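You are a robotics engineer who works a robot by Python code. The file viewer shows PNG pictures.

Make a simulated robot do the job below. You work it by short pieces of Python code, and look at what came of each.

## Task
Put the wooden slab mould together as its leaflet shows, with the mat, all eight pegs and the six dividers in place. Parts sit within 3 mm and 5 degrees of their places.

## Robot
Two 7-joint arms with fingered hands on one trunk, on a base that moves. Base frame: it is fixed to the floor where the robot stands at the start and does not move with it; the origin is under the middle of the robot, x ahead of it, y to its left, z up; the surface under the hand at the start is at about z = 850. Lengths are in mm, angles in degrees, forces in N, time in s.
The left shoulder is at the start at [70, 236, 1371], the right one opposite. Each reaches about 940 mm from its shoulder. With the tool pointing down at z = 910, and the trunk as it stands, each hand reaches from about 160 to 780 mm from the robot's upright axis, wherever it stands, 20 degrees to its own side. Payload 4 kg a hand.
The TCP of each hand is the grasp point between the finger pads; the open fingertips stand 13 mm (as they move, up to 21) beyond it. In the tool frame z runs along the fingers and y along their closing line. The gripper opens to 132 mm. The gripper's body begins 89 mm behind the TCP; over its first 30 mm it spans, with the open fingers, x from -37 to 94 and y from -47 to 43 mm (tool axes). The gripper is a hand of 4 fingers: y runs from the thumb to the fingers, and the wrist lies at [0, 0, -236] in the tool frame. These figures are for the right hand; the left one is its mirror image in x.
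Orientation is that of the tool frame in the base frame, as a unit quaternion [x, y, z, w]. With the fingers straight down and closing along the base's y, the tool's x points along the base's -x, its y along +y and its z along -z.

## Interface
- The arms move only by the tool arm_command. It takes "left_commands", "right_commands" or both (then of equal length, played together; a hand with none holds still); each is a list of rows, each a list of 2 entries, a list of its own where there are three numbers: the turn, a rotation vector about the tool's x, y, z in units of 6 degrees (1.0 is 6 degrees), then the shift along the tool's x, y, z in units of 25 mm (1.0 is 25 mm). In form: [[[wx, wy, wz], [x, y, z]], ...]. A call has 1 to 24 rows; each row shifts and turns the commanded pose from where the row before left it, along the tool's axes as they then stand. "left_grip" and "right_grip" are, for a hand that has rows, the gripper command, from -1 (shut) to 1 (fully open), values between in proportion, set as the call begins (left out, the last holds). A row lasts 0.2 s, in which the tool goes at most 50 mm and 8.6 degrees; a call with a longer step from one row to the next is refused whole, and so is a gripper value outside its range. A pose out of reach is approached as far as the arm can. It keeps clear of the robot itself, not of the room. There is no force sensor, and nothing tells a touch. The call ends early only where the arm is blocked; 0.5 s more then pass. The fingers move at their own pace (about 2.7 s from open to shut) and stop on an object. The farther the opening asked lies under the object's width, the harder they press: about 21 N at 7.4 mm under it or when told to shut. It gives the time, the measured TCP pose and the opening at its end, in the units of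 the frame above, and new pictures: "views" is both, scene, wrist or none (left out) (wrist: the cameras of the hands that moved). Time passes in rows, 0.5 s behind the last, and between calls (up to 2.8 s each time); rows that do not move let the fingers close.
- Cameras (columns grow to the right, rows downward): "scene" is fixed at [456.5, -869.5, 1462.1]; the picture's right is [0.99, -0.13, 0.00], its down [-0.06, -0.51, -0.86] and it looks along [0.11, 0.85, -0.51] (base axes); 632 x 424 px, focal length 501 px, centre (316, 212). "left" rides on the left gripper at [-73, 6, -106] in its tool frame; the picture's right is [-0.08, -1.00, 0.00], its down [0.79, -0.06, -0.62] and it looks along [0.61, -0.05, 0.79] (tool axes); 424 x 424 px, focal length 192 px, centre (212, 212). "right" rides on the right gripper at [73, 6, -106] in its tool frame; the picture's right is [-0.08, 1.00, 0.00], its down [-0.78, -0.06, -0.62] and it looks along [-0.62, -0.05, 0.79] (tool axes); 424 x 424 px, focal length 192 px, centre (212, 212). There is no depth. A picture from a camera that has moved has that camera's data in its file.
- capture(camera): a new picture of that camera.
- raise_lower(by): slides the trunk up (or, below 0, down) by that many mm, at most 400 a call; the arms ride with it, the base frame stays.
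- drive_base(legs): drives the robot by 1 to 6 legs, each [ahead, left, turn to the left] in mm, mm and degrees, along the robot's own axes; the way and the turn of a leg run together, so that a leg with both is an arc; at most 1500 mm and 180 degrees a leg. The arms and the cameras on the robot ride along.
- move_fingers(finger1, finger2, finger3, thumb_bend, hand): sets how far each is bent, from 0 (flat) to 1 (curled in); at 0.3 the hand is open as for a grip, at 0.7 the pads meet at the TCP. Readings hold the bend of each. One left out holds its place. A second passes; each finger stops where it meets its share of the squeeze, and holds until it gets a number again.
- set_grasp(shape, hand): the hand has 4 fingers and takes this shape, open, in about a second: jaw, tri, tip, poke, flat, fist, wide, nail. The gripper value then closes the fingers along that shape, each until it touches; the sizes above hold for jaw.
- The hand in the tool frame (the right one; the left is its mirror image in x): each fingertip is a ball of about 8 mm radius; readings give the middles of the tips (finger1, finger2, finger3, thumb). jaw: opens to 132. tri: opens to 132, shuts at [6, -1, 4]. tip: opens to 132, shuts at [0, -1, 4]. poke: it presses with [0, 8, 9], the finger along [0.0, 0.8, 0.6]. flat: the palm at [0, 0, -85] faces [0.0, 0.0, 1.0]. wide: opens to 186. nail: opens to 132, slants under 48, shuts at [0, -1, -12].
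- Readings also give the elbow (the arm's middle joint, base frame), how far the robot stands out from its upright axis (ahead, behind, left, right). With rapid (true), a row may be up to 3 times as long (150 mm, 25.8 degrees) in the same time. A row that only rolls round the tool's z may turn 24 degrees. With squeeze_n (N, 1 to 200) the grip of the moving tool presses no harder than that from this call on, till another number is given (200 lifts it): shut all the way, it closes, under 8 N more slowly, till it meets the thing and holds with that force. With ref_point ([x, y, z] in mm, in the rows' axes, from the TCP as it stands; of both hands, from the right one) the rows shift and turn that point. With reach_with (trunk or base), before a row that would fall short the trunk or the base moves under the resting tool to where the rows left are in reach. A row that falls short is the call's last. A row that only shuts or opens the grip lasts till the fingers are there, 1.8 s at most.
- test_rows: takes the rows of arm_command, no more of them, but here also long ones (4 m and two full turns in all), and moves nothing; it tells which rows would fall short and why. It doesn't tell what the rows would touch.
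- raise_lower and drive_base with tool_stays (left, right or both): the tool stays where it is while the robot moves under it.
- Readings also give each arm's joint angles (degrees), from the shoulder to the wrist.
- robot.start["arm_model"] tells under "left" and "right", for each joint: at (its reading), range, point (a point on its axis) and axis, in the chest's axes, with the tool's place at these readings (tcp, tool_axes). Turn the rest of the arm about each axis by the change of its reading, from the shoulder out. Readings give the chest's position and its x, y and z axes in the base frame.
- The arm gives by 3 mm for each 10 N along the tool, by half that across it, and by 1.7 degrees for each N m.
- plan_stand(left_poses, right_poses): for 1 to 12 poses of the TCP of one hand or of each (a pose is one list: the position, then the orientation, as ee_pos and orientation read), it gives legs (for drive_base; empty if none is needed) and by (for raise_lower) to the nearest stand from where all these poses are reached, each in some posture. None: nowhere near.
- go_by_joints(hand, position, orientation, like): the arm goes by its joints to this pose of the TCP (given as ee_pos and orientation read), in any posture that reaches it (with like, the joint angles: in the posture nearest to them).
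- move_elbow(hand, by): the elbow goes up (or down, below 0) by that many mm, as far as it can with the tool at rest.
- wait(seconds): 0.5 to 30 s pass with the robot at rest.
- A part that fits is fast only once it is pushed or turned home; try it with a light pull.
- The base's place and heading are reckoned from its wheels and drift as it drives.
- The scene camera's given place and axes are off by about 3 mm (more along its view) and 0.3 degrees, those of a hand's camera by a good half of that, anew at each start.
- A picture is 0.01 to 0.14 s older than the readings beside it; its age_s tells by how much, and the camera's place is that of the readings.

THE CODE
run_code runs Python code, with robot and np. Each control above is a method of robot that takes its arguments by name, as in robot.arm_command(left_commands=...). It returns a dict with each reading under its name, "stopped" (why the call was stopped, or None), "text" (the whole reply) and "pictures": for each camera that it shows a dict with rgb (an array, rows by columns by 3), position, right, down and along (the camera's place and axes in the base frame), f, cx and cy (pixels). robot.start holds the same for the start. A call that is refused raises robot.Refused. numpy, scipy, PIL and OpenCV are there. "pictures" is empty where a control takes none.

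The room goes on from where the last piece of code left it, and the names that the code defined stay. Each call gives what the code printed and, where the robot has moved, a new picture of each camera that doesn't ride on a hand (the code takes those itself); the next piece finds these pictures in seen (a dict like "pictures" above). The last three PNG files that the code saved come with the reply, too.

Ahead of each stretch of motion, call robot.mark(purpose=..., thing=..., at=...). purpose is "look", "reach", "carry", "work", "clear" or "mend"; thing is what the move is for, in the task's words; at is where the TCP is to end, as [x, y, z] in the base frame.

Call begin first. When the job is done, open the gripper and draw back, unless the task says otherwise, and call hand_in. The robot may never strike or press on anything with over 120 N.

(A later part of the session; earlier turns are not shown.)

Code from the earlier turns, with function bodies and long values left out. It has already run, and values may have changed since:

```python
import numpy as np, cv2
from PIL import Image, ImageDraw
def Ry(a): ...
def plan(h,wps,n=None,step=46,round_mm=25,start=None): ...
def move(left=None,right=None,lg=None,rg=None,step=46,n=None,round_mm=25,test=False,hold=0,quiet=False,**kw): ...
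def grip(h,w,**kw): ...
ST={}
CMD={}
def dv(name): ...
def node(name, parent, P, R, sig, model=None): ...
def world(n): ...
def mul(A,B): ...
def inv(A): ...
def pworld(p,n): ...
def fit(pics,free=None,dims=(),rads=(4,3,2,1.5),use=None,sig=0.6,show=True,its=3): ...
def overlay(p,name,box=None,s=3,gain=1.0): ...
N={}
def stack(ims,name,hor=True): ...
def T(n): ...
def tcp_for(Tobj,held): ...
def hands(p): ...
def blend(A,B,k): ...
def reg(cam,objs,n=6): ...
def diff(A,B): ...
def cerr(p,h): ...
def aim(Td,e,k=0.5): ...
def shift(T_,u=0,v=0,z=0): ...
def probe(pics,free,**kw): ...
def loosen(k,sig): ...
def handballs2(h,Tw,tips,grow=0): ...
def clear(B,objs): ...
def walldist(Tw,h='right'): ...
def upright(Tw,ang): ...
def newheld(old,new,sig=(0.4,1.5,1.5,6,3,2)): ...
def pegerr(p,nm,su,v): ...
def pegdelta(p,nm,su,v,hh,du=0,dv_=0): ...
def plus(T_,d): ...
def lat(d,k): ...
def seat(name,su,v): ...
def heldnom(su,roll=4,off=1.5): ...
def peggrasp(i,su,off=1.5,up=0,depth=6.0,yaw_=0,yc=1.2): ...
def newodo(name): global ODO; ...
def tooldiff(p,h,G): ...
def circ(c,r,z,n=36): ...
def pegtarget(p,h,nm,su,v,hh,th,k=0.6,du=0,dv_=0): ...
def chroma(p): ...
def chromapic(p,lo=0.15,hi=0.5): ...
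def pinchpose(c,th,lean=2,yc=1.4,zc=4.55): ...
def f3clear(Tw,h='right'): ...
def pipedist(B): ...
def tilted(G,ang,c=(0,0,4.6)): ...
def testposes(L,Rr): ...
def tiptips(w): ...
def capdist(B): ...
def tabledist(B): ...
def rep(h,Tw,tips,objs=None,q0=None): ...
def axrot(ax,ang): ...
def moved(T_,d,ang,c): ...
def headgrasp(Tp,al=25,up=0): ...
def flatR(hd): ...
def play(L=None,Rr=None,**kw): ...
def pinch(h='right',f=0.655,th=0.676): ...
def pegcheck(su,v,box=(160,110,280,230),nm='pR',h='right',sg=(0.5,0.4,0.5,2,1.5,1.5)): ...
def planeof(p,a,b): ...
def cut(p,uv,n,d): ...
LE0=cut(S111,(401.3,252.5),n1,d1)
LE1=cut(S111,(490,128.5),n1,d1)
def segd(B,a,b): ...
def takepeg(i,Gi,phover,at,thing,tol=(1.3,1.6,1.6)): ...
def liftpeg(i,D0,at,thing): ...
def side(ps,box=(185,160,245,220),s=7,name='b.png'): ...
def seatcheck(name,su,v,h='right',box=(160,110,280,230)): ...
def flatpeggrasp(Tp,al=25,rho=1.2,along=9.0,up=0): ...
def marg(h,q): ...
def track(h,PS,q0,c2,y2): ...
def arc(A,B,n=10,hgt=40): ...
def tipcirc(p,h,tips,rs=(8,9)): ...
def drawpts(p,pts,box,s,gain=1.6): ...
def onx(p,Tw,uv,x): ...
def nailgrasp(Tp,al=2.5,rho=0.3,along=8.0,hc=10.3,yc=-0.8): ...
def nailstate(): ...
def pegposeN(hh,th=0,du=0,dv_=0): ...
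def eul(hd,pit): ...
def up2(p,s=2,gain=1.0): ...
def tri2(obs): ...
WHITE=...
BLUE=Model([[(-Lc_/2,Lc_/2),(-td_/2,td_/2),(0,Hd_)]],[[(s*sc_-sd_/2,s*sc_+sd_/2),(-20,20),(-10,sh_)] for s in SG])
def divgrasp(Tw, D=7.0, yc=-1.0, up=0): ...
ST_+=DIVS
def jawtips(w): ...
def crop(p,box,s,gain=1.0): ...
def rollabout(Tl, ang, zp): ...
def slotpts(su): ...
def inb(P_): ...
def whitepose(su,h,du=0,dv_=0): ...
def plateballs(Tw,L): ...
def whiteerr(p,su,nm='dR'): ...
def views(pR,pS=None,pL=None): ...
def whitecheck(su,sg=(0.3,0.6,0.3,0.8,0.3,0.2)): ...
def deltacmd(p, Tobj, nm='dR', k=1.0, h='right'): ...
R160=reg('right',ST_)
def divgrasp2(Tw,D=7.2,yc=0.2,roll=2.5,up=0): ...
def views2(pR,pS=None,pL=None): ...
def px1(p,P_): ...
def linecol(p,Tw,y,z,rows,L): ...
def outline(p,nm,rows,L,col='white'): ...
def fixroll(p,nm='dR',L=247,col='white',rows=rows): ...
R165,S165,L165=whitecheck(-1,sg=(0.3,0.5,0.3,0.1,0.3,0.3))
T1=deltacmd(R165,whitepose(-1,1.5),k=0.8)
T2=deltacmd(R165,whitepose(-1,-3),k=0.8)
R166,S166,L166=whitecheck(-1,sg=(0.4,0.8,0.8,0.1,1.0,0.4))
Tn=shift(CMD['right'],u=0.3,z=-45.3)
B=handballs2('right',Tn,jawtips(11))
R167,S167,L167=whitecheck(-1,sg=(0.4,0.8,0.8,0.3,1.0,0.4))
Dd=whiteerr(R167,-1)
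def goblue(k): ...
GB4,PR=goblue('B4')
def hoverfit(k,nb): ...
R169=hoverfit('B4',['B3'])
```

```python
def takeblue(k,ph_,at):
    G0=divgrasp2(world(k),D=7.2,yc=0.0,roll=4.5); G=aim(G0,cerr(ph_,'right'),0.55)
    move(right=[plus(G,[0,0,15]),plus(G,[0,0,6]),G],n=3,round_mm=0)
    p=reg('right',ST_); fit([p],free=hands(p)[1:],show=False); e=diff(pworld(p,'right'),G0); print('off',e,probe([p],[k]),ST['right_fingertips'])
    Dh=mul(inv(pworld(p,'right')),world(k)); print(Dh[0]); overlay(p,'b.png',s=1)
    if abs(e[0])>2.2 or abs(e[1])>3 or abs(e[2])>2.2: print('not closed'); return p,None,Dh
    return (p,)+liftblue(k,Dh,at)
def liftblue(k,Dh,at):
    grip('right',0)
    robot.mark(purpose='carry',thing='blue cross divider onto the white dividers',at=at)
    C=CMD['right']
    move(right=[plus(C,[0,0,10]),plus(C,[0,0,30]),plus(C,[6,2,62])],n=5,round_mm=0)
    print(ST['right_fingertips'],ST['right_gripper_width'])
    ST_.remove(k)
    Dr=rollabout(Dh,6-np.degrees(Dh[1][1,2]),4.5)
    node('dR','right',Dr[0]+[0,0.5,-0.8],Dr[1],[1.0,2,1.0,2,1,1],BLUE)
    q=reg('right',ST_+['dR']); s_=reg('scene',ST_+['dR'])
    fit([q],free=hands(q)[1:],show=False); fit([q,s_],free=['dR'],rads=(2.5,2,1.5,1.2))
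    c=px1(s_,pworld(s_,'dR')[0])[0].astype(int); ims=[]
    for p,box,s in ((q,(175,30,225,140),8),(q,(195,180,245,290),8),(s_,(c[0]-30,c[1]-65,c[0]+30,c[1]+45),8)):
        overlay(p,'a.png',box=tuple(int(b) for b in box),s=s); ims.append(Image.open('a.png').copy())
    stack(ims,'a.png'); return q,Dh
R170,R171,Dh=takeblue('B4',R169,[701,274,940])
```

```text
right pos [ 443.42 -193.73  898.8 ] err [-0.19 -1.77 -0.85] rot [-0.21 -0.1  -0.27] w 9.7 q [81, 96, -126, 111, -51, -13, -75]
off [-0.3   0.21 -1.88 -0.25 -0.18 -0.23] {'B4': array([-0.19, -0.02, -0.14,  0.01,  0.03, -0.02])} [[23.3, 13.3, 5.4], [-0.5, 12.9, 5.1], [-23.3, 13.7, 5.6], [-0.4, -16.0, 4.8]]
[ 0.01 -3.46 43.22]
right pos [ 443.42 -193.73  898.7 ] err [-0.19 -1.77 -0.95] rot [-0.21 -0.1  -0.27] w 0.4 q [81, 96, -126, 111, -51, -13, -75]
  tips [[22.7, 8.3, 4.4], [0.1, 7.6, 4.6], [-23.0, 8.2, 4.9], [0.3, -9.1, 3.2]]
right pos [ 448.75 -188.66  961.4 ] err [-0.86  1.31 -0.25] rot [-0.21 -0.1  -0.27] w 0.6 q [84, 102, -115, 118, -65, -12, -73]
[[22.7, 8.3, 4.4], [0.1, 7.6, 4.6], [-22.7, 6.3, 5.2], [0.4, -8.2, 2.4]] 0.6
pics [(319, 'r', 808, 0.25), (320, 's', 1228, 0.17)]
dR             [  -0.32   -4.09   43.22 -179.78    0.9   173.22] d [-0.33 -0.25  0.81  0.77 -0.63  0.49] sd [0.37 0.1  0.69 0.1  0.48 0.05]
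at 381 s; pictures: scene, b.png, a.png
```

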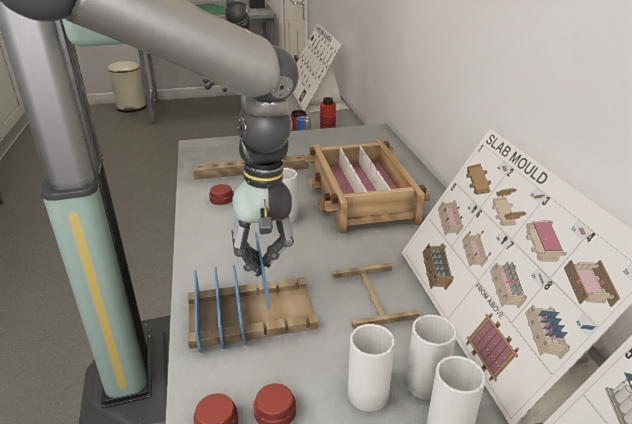

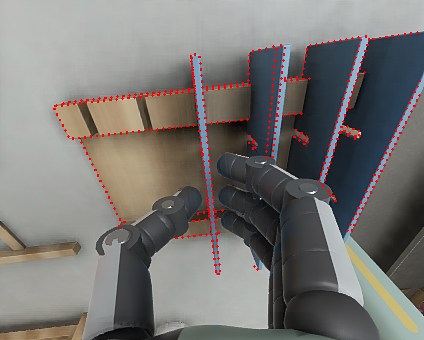

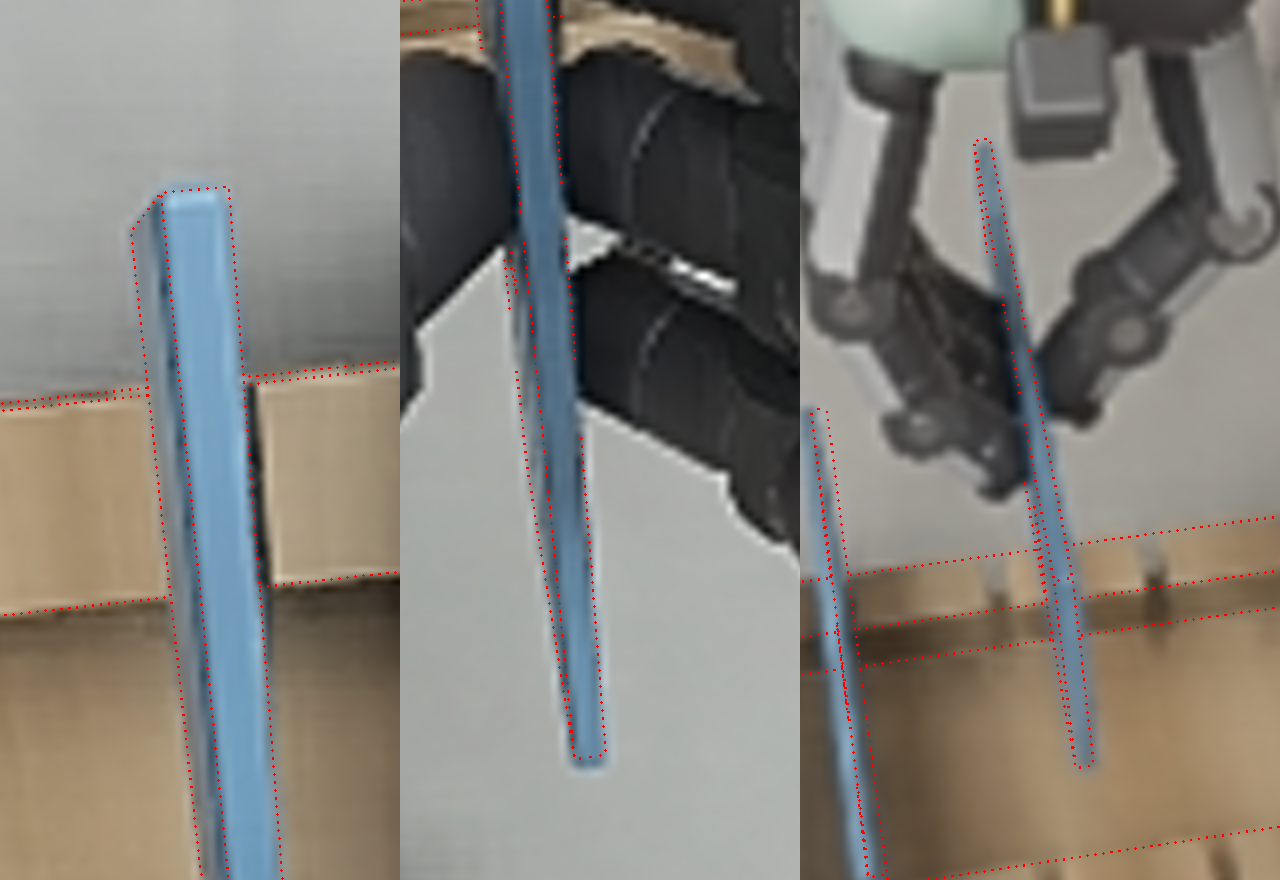

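```python
def crossings(vk):
    out=[]
    for k in ('wF','wN'):
        P_,R_=world(k); x=R_[:,0]*np.sign(R_[:,0]@world('base')[1][:,1]); out.append(P_+x*vk+R_[:,2]*dv('Hd'))
    return out
VK=[dv('pb'),dv('pa'),-dv('pa'),-dv('pb')]
def bluepose(j,h,du=0,dv_=0):
    a,b=crossings(VK[j]); x=b-a; x[2]=0; x/=np.linalg.norm(x); R=np.c_[x,np.cross([0,0,1],x),[0,0,1]]
    return (a+b)/2+[0,0,h]+world('base')[1]@[du,dv_,0],R
def blueerr(p,j,nm='dR'):
    F=bluepose(j,0); D=mul(inv(F),pworld(p,nm)); c=dv('sc'); Lh=dv('Lc')/2
    a=D[0]-D[1][:,0]*c; b=D[0]+D[1][:,0]*c
    print('far slot: dv %.2f h %.2f | near slot: dv %.2f h %.2f | du %.2f | top leans +v %.2f deg | ends at u'%(-a[1],a[2],-b[1],b[2],-D[0][0],np.degrees(-D[1][1,2])),[round(inb(pworld(p,nm)[0]+s*Lh*pworld(p,nm)[1][:,0])[0],1) for s in (-1,1)]); return D
print([inb(q) for q in crossings(VK[0])], [round(inb(world(k)[0])[0],2) for k in ('sideA','sideB')])
def carryblue(j):
    Tt=tcp_for(bluepose(j,7),'dR'); C=CMD['right']
    wr=[(C[0]+[35,18,24],blend(C,Tt,0.1)[1]),(np.array([650,10,996.]),blend(C,Tt,0.6)[1]),plus(Tt,[0,0,14])]
    PR=plan('right',wr,step=36,round_mm=22)+[plus(Tt,[0,0,5]),Tt]; print(len(PR))
    o=[]
    for P_ in PR:
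        B=handballs2('right',P_,ST['right_fingertips']); Bp=plateballs(mul(P_,T('dR')),dv('Lc'))
        o.append('%s/%s/p%.0f/l%.0f'%(clear(B,ST_),clear(Bp,ST_),pipedist(Bp),min(segd(B,LE0,LE1),segd(Bp,LE0,LE1))))
    print(o); print('wall',walldist(Tt)); testposes(None,PR[-23:]+[plus(Tt,[0,0,-42])]); return PR
PR=carryblue(0)
```

```text
[array([26.76, 72.55, 79.1 ]), array([-27.31,  73.2 ,  79.71])] [np.float64(-86.42), np.float64(86.99)]
20
['B3 65.7/B3 51.9/p209/l294', 'B3 86.6/rack 69.5/p197/l279', 'B3 106.3/rack 75.6/p176/l256', 'rack 109.1/rack 77.8/p152/l231', 'rack 112.3/rack 83.3/p130/l208', 'sideA 119.6/rack 99.7/p111/l174', 'sideA 95.7/endR 85.1/p94/l140', 'sideA 77.9/sideA 60.0/p82/l107', 'sideA 63.2/sideA 35.2/p75/l80', 'sideA 54.1/qNRe 20.7/p67/l74', 'qNRe 51.7/qNRe 19.2/p56/l94', 'sideA 53.5/endR 22.3/p54/l125', 'wN 53.3/sideA 22.0/p62/l161', 'wN 52.7/wN 21.8/p77/l199', 'wN 52.7/wN 21.4/p98/l231', 'wN 52.0/wN 21.1/p122/l259', 'wN 51.5/wN 20.8/p142/l284', 'wN 51.4/wN 20.8/p153/l296', 'wN 42.4/wN 11.9/p153/l295', 'wN 37.4/wN 7.1/p153/l294']
wall 128.22159593897024
every row is in reach
at 381 s; pictures: scene
```

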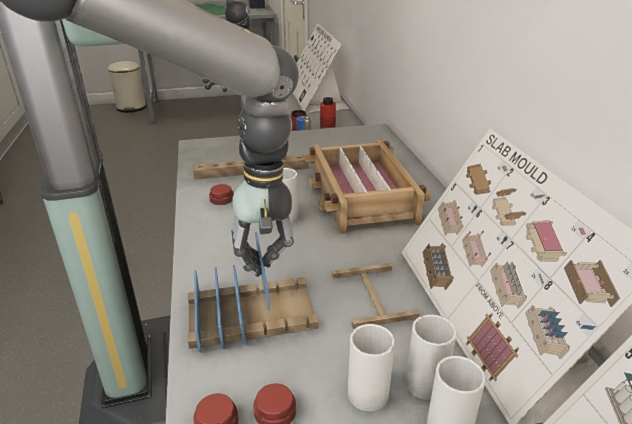

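```python
play(None,PR)
def bluecheck(j,sg=(0.3,0.6,0.3,0.8,0.3,0.3),whites=False):
    ob=ST_+['dR']; pR,pS,pL=reg('right',ob),reg('scene',ob),reg('left',ob)
    fit([pR],free=hands(pR)[1:],show=False); fit([pL],free=hands(pL)[:1],show=False)
    loosen('dR',sg); fr=['dR']+hands(pR)
    if whites:
        for k in ('wF','wN'): loosen(k,[0.3,0.5,0.4,0.2,0.5,0.1])
        fr+=['wF','wN']
    fit([pR,pS,pL],free=fr,rads=(2,1.5,1.2),show=False)
    print('in hand',T('dR')[0],'roll %.2f'%np.degrees(T('dR')[1][1,2]),'pitch %.2f'%np.degrees(T('dR')[1][2,0]),'cerr',cerr(pR,'right')); blueerr(pR,j); print(ST['right_fingertips'])
    if whites: print([inb(q) for q in crossings(VK[j])])
    return pR,pS,pL
def bviews(pR,pS):
    c=px1(pS,pworld(pS,'dR')[0])[0].astype(int); ims=[]
    for p,box,s in ((pR,(160,40,240,160),7),(pR,(180,170,260,290),7),(pS,(c[0]-42,c[1]-35,c[0]+42,c[1]+25),9)):
        overlay(p,'a.png',box=tuple(int(b) for b in box),s=s); ims.append(Image.open('a.png').copy())
    stack(ims,'a.png')
R172,S172,L172=bluecheck(0,sg=(0.6,0.8,0.6,1,0.7,0.6),whites=True); bviews(R172,S172); overlay(R172,'b.png',s=2)
```

```text
right pos [701.46 275.49 981.1 ] err [0.68 0.07 0.94] rot [-0.01 -0.26  0.08] w 0.3 q [90, 12, -115, 78, -71, 1, -108]
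in hand [ 0.1  -4.47 41.89] roll 7.18 pitch -0.70 cerr [-0.11  0.36  0.23 -0.09 -0.39  0.14]
far slot: dv 1.43 h 8.68 | near slot: dv 0.80 h 8.16 | du 1.28 | top leans +v -0.30 deg | ends at u [np.float64(78.1), np.float64(-77.4)]
[[23.0, 7.2, 4.9], [0.5, 7.1, 4.8], [-22.7, 6.3, 5.2], [0.4, -8.2, 2.4]]
[array([25.92, 72.14, 79.23]), array([-27.88,  73.05,  79.76])]
at 386 s; pictures: scene, a.png, b.png
```

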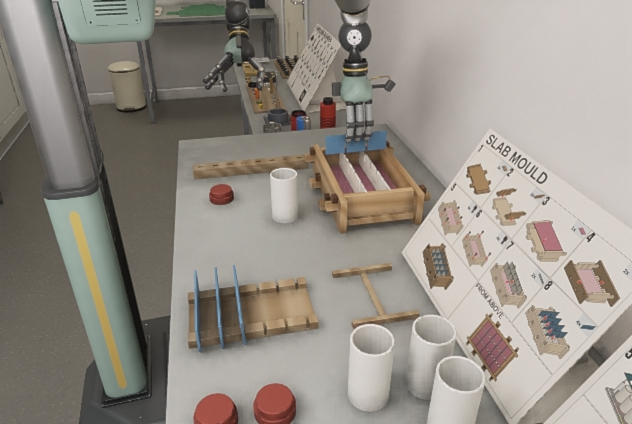

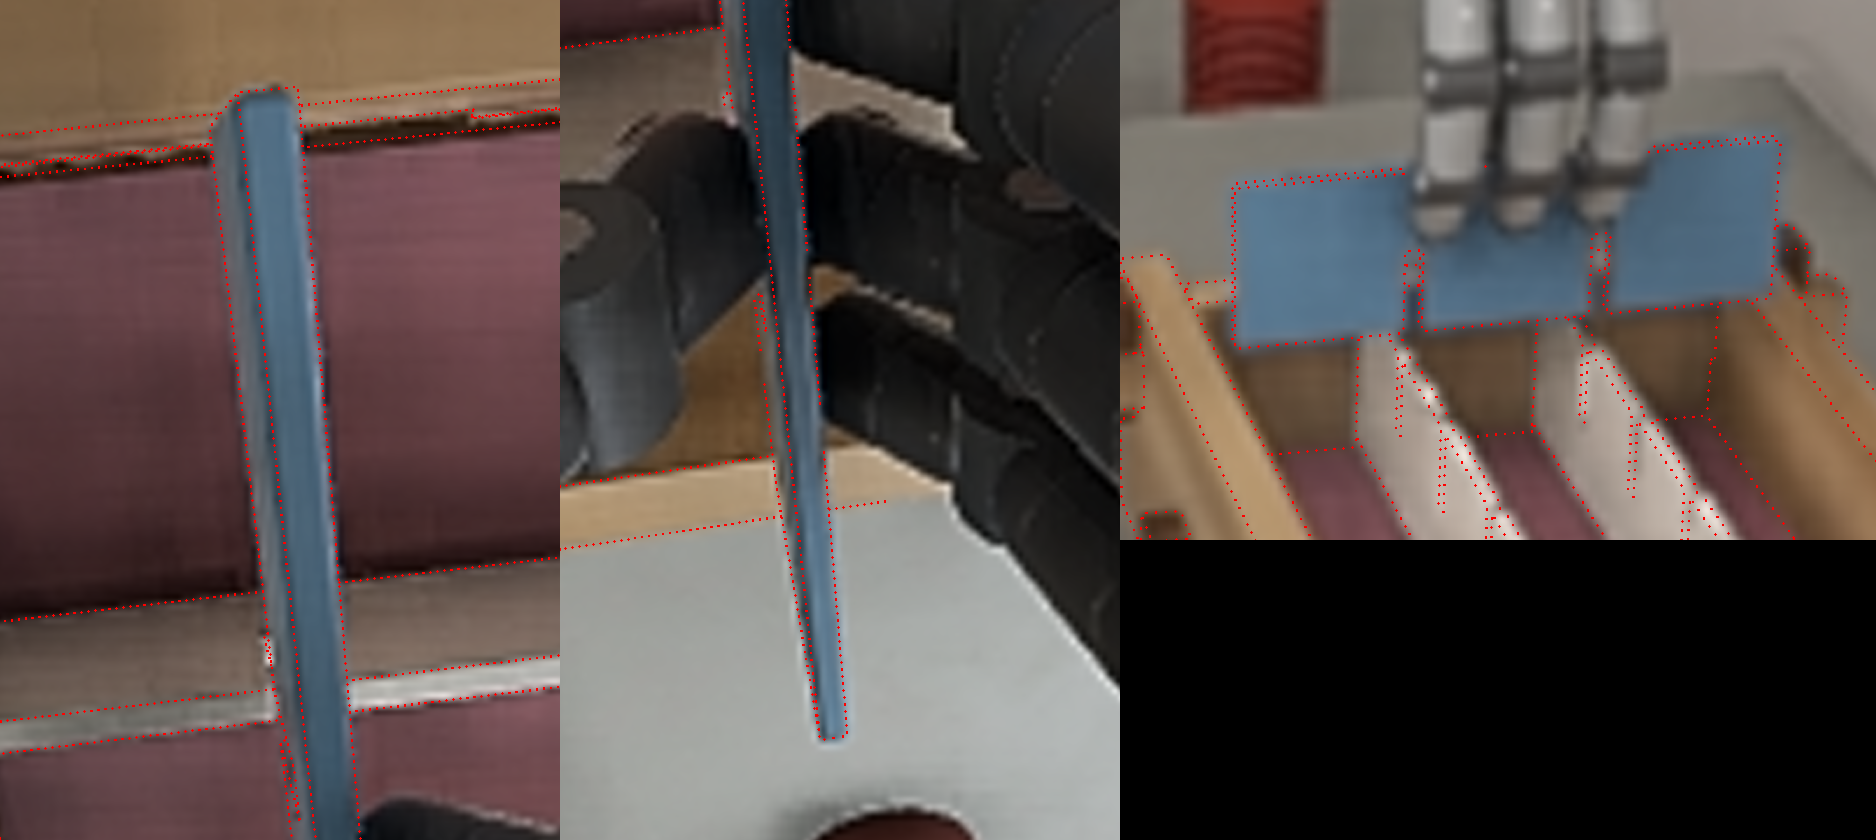

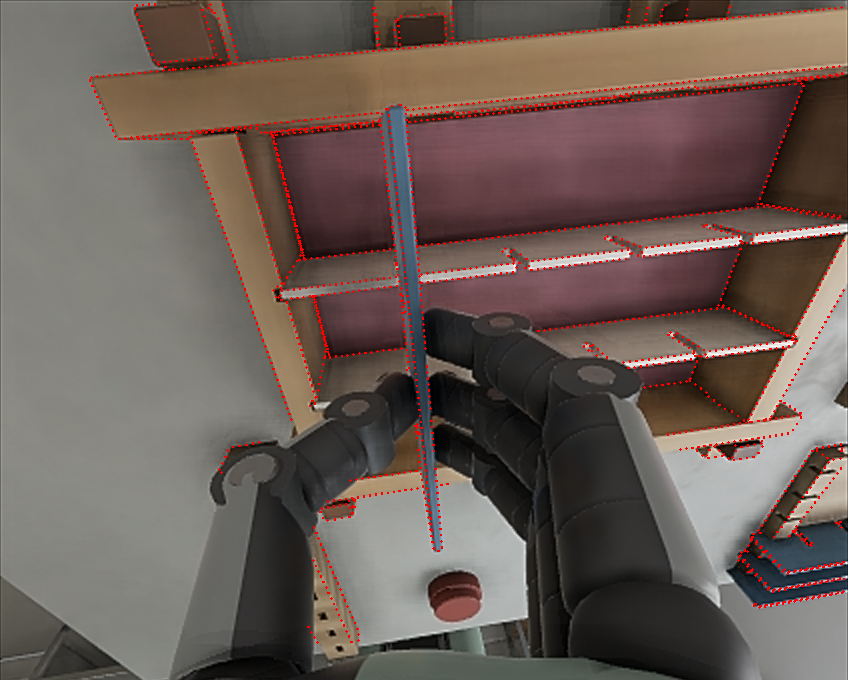

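```python
move(right=[deltacmd(R172,bluepose(0,2.5,du=1.0),k=0.6)],n=2)
R173,S173,L173=bluecheck(0,whites=True); bviews(R173,S173)
```

```text
right pos [702.05 273.49 975.9 ] err [ 1.13 -1.22  1.56] rot [-0.12  0.12  0.07] w 0.3 q [89, 11, -115, 77, -72, 2, -108]
in hand [ 0.1  -4.47 41.71] roll 7.20 pitch -0.68 cerr [-0.73  0.25  1.02 -0.24 -0.18  0.28]
far slot: dv 0.05 h 3.58 | near slot: dv 0.04 h 3.62 | du 0.40 | top leans +v 0.16 deg | ends at u [np.float64(77.0), np.float64(-78.4)]
[[23.0, 7.2, 4.9], [0.5, 7.1, 4.8], [-22.7, 6.3, 5.2], [0.4, -8.2, 2.4]]
[array([25.84, 72.16, 79.25]), array([-28.01,  72.91,  79.67])]
at 387 s; pictures: scene, a.png
```

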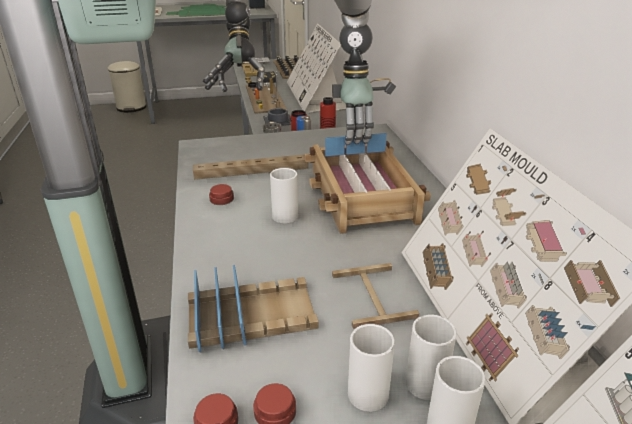

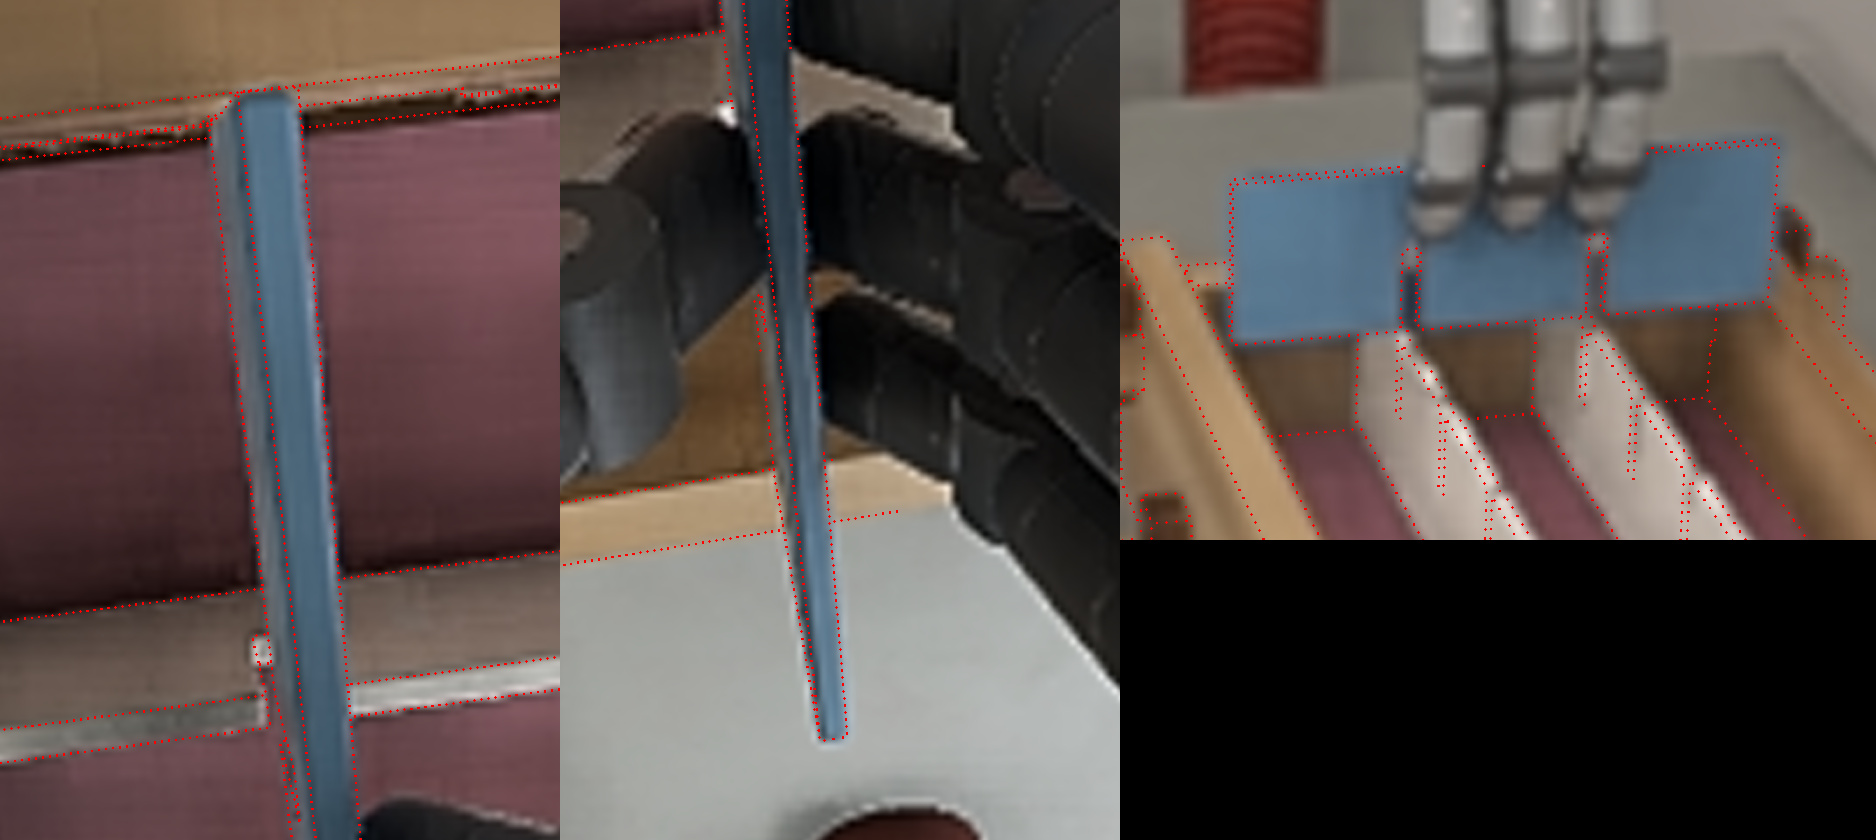

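```python
robot.mark(purpose='work',thing='blue cross divider: slide it down into the white dividers',at=[701,274,940])
T1=deltacmd(R173,bluepose(0,2,du=1.0),k=0.8); T2=deltacmd(R173,bluepose(0,-3.5,du=1.0),k=0.8); print(diff(T2,CMD['right']))
move(right=[T1,T2],n=3,round_mm=0)
R174,S174,L174=bluecheck(0,sg=(0.5,0.8,0.8,1.5,1.0,0.4)); bviews(R174,S174)
```

```text
[ 0.44 -0.06 -6.89  0.12 -0.06  0.04]
right pos [702.65 274.58 968.2 ] err [ 1.3  -0.06  0.76] rot [-0.24  0.07  0.04] w 0.3 q [88, 10, -116, 76, -71, 2, -108]
in hand [ 0.12 -4.43 41.3 ] roll 7.17 pitch -0.64 cerr [-0.18  0.19 -0.09 -0.37 -0.16  0.26]
far slot: dv -0.11 h -3.97 | near slot: dv -0.15 h -4.01 | du 1.42 | top leans +v 0.20 deg | ends at u [np.float64(78.1), np.float64(-77.4)]
[[23.0, 7.2, 4.9], [0.5, 7.1, 4.8], [-22.7, 6.3, 5.2], [0.4, -8.2, 2.4]]
at 388 s; pictures: scene, a.png
```

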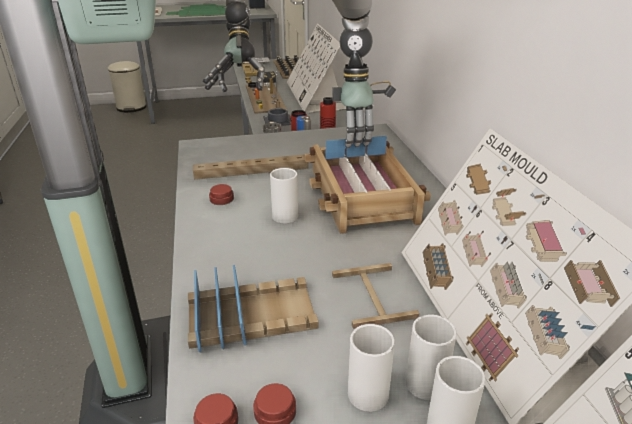

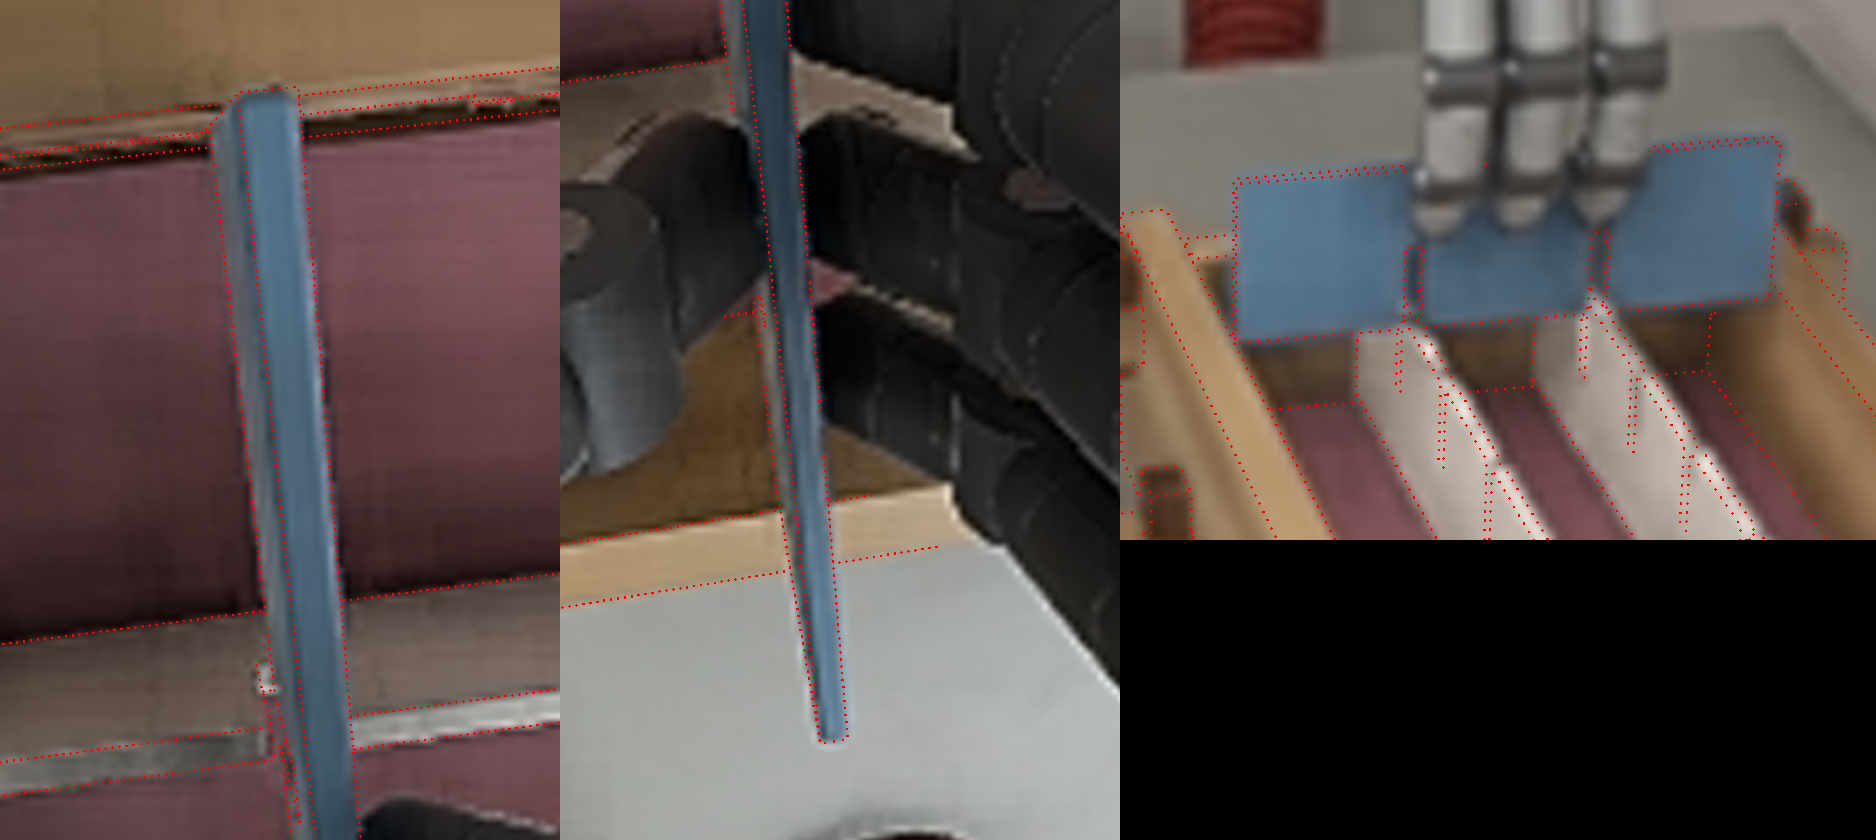

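```python
T2=deltacmd(R174,bluepose(0,-19.5,du=0.3),k=0.8); print(diff(T2,CMD['right']))
move(right=[T2],n=3)
R175,S175,L175=bluecheck(0,sg=(0.4,0.6,0.3,1.0,0.6,0.4),whites=True); bviews(R175,S175)
```

```text
[ -1.13  -0.04 -15.52   0.12   0.02   0.01]
right pos [700.85 274.39 951.1 ] err [ 0.63 -0.21 -0.82] rot [-0.01  0.05 -0.08] w 0.3 q [87, 10, -116, 74, -69, 1, -109]
in hand [ 0.1  -4.39 41.36] roll 7.18 pitch -0.66 cerr [-0.32  0.99 -0.53 -0.06 -0.16  0.22]
far slot: dv 0.96 h -19.92 | near slot: dv 1.26 h -19.94 | du 0.16 | top leans +v -0.24 deg | ends at u [np.float64(76.8), np.float64(-78.6)]
[[23.0, 7.2, 4.9], [0.5, 7.1, 4.8], [-22.7, 6.3, 5.2], [0.4, -8.2, 2.4]]
[array([25.87, 72.19, 79.18]), array([-27.97,  72.59,  79.58])]
at 389 s; pictures: scene, a.png
```

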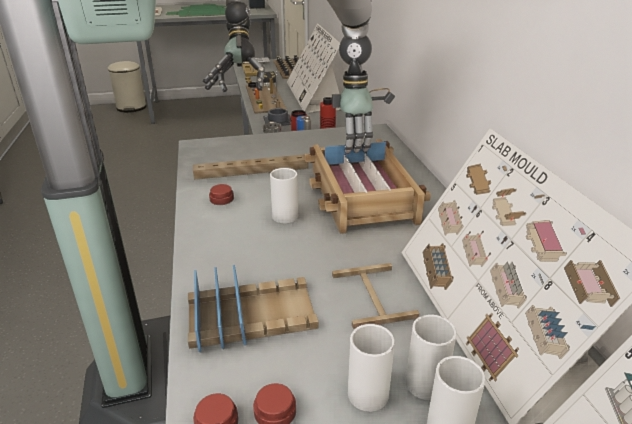

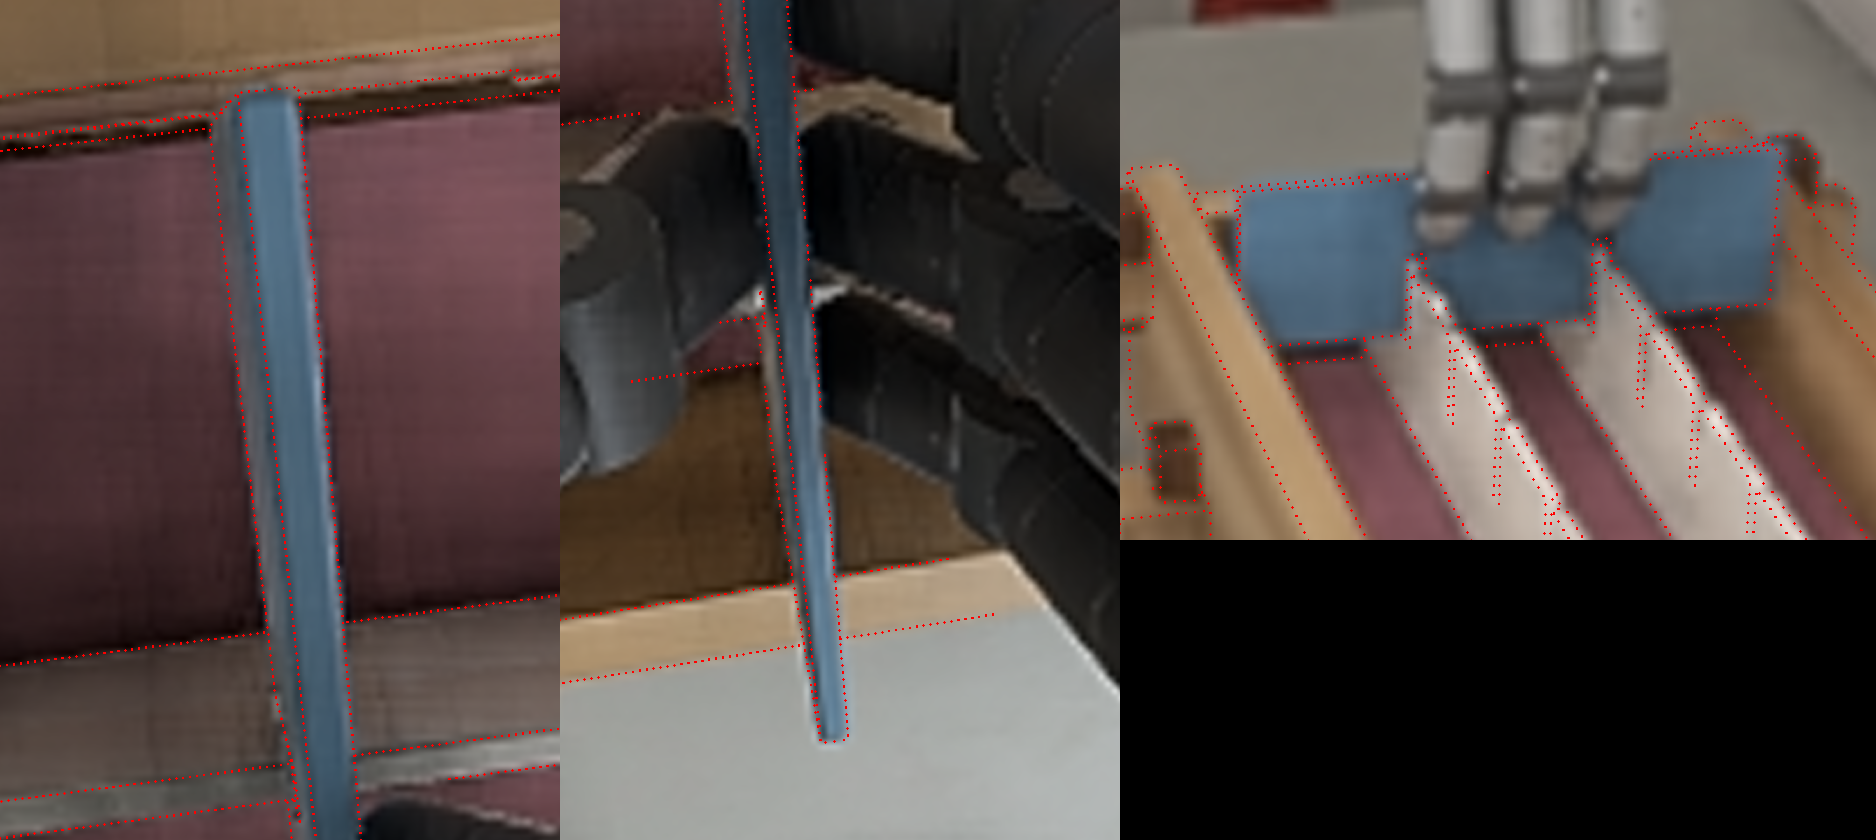

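```python
T1=deltacmd(R175,bluepose(0,-21,du=0.2),k=0.9); T2=deltacmd(R175,bluepose(0,-28,du=0.2),k=0.9); print(diff(T2,CMD['right']))
move(right=[T1,T2],n=3,round_mm=0)
R176,S176,L176=bluecheck(0,sg=(0.4,0.6,0.6,1.0,0.8,0.4)); bviews(R176,S176)
```

```text
[ 0.09 -0.83 -8.12 -0.25 -0.01  0.34]
right pos [700.65 273.79 943.9 ] err [0.34 0.02 0.11] rot [ 0.35  0.19 -0.2 ] w 0.2 q [86, 10, -117, 74, -69, 1, -110]
in hand [ 0.34 -4.72 41.48] roll 7.14 pitch -0.22 cerr [-0.66  0.46 -0.09  0.21 -0.2  -0.13]
far slot: dv 0.03 h -27.54 | near slot: dv 0.16 h -28.01 | du 0.09 | top leans +v -0.21 deg | ends at u [np.float64(76.8), np.float64(-78.7)]
[[23.0, 7.2, 4.9], [0.5, 7.1, 4.8], [-22.7, 6.3, 5.2], [0.1, -9.2, 2.7]]
at 390 s; pictures: scene, a.png
```

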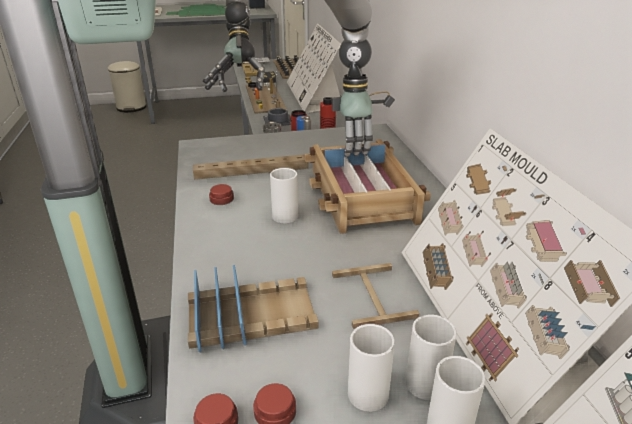

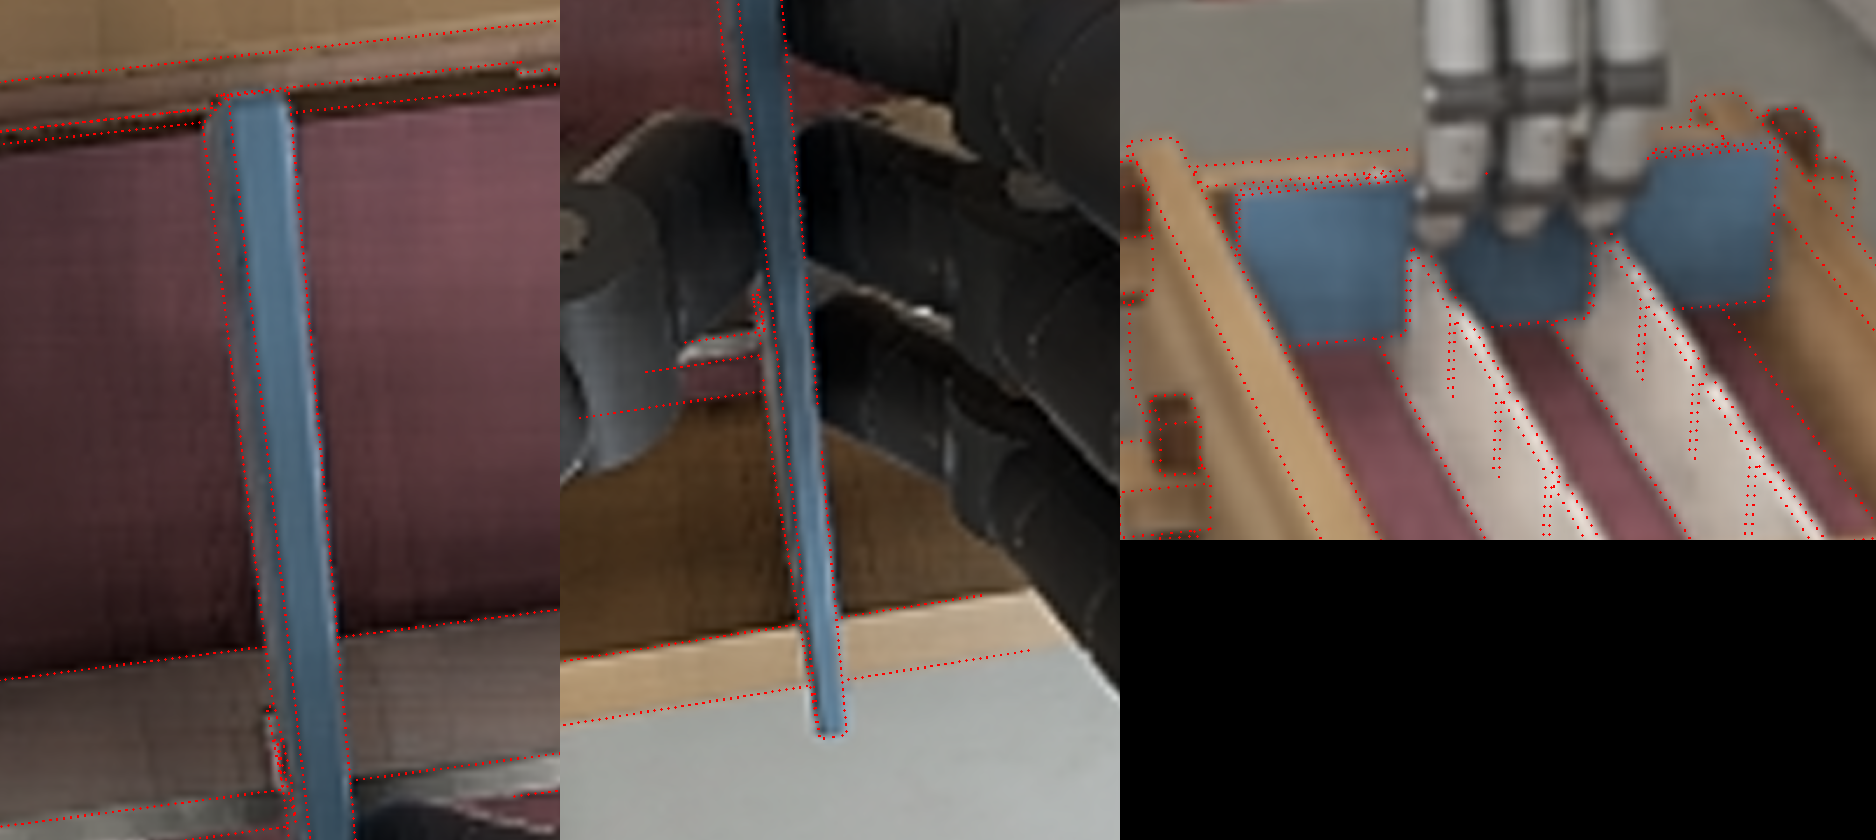

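```python
robot.mark(purpose='clear',thing='blue cross divider in its slots',at=[701,274,975])
grip('right',11)
def blueseat(nm,j):
    if nm not in ST_:
        Tw=bluepose(j,-dv('Hd')); Tl=mul(inv(world('base')),Tw); node(nm,'base',Tl[0],Tl[1],[0.8,0.8,1.5,1.5,0.6,1],BLUE); ST_.append(nm)
    p=reg('right',ST_); s_=reg('scene',ST_); fit([p],free=hands(p)[1:],show=False); fit([p,s_],free=[nm],rads=(2.5,2,1.5,1.2)); blueerr(p,j,nm)
    overlay(p,'b.png',s=2); overlay(s_,'a.png',box=(305,130,425,215),s=7); return p,s_
R177,S177=blueseat('b0',0)
```

```text
right pos [700.64 272.19 944.4 ] err [ 0.33 -1.58  0.61] rot [ 0.12  0.19 -0.2 ] w 10.6 q [86, 10, -117, 74, -69, 1, -110]
  tips [[23.0, 10.9, 5.0], [1.0, 12.2, 4.9], [-22.4, 13.6, 4.4], [-0.2, -14.6, 2.3]]
pics [(336, 'r', 1974, 0.24), (337, 's', 1222, 0.18)]
b0             [ -0.52  72.23  31.25 179.66  -0.13   0.36] d [ 0.53 -0.16 -0.28 -0.36  0.14  0.09] sd [0.32 0.54 0.67 0.67 0.41 0.06]
far slot: dv -0.11 h -48.19 | near slot: dv -0.20 h -48.07 | du 0.53 | top leans +v 0.36 deg | ends at u [np.float64(77.2), np.float64(-78.2)]
at 391 s; pictures: scene, b.png, a.png
```

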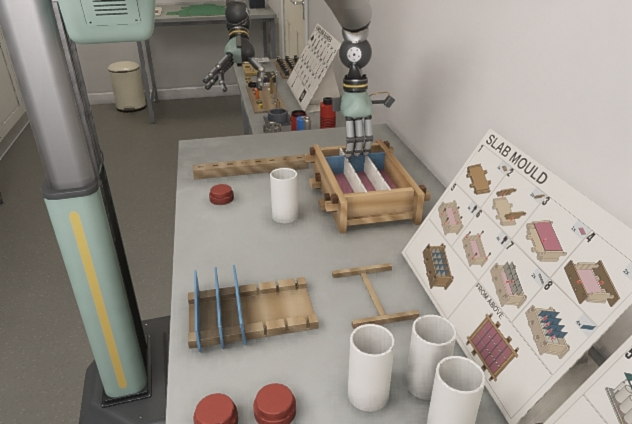

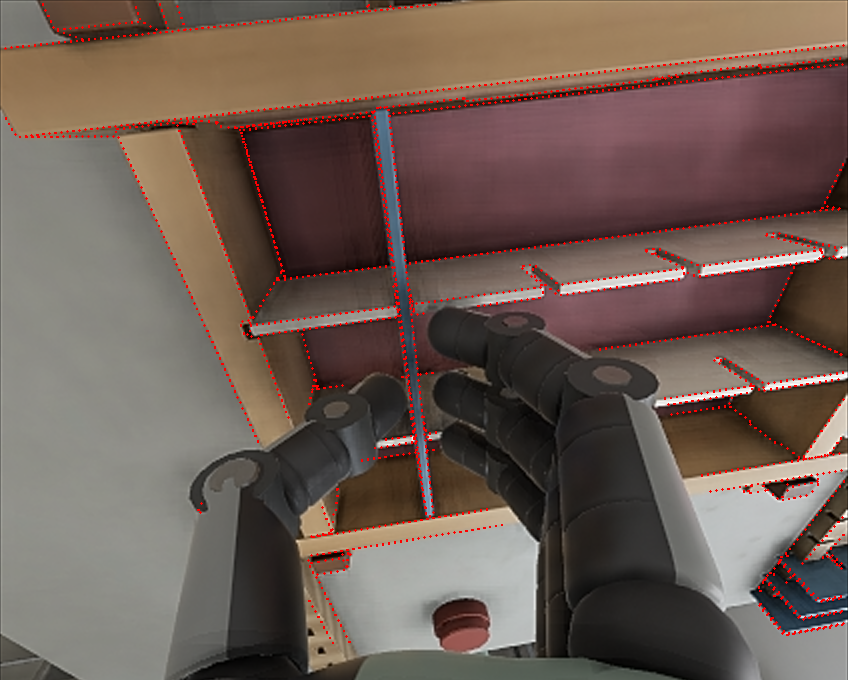

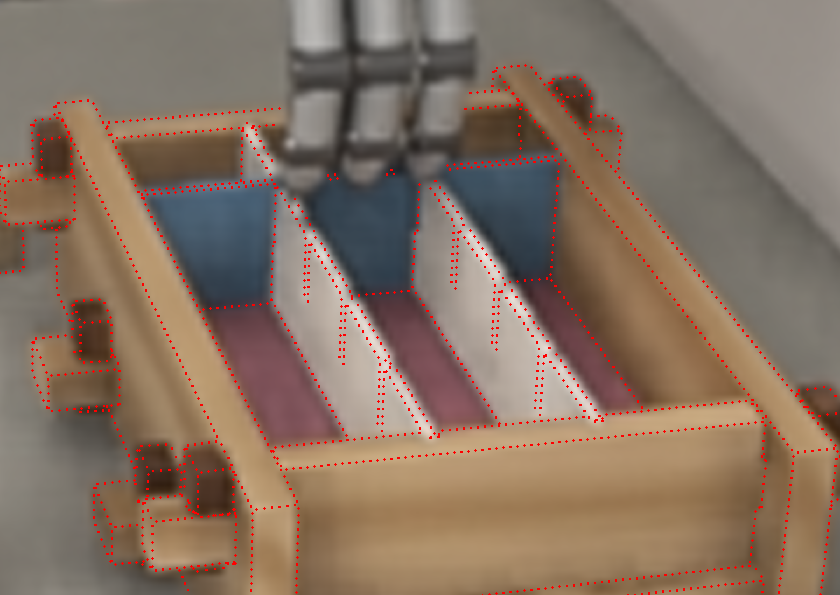

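```python
loosen('B3',[0.5,0.7,0.4,0.2,4,0.4]); N['B3']['R']=Ry(-3.3)@N['B3']['R']; loosen('B3',[0.7,0.7,0.4,0.2,2,0.4])
R171['objs']=[k for k in R171['objs'] if k!='dR']; fit([R171],free=['B3'],rads=(2,1.5,1.2))
GB3,PR=goblue('B3')
robot.mark(purpose='reach',thing='blue cross divider',at=GB3[0].round().tolist())
play(None,PR)
R178=hoverfit('B3',['B2'])
```

```text
pics [(319, 'r', 663, 0.25)]
B3             [-19.14  -0.32   5.18  89.67  -0.08  -4.29] d [-1.18 -0.28  0.09  0.   -0.54 -0.22] sd [0.27 0.14 0.39 0.18 0.3  0.13]
16
['wF 20.0', 'b0 32.2', 'wN 31.2', 'wN 32.1', 'sideA 33.8', 'qNRe 31.4', 'qNRe 32.1', 'sideA 39.0', 'sideA 61.9', 'sideA 92.3', 'rack 87.3', 'rack 82.5', 'B3 57.4', 'B3 40.3', 'B3 22.1', 'B3 9.7']
[168, 151, 121, 96, 80, 75, 83, 102, 113, 131, 155, 183, 214, 249, 266, 270]
every row is in reach
right pos [ 404.41 -196.14  922.2 ] err [-0.03  0.08 -0.5 ] rot [ 0.03  0.04 -0.11] w 11.7 q [83, 105, -125, 117, -56, -15, -78]
pics [(338, 'r', 818, 0.17)]
right@395.40   [ 407.93 -195.48  922.    -85.19   -0.17  175.44] d [ 1.42 -0.17 -0.35 -0.15 -0.07 -0.1 ] sd [0.11 0.06 0.12 0.05 0.06 0.02]
B3             [-18.86  -0.01   5.19  89.79  -0.09  -2.15] d [0.28 0.31 0.01 0.02 2.14 0.12] sd [0.41 0.2  0.39 0.19 0.51 0.06]
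B2             [-53.83  -0.02   5.1   89.91  -0.05  -0.48] d [ 0.2  -0.04 -0.14  0.01 -0.17  0.13] sd [0.2  0.13 0.38 0.17 0.19 0.14]
[ 1.7  -0.61 -0.71 -0.17  0.05 -0.17] [[23.3, 13.9, 4.9], [-0.5, 12.8, 5.1], [-23.4, 13.7, 4.9], [-0.2, -14.6, 2.3]]
at 395 s; pictures: scene, b.png
```

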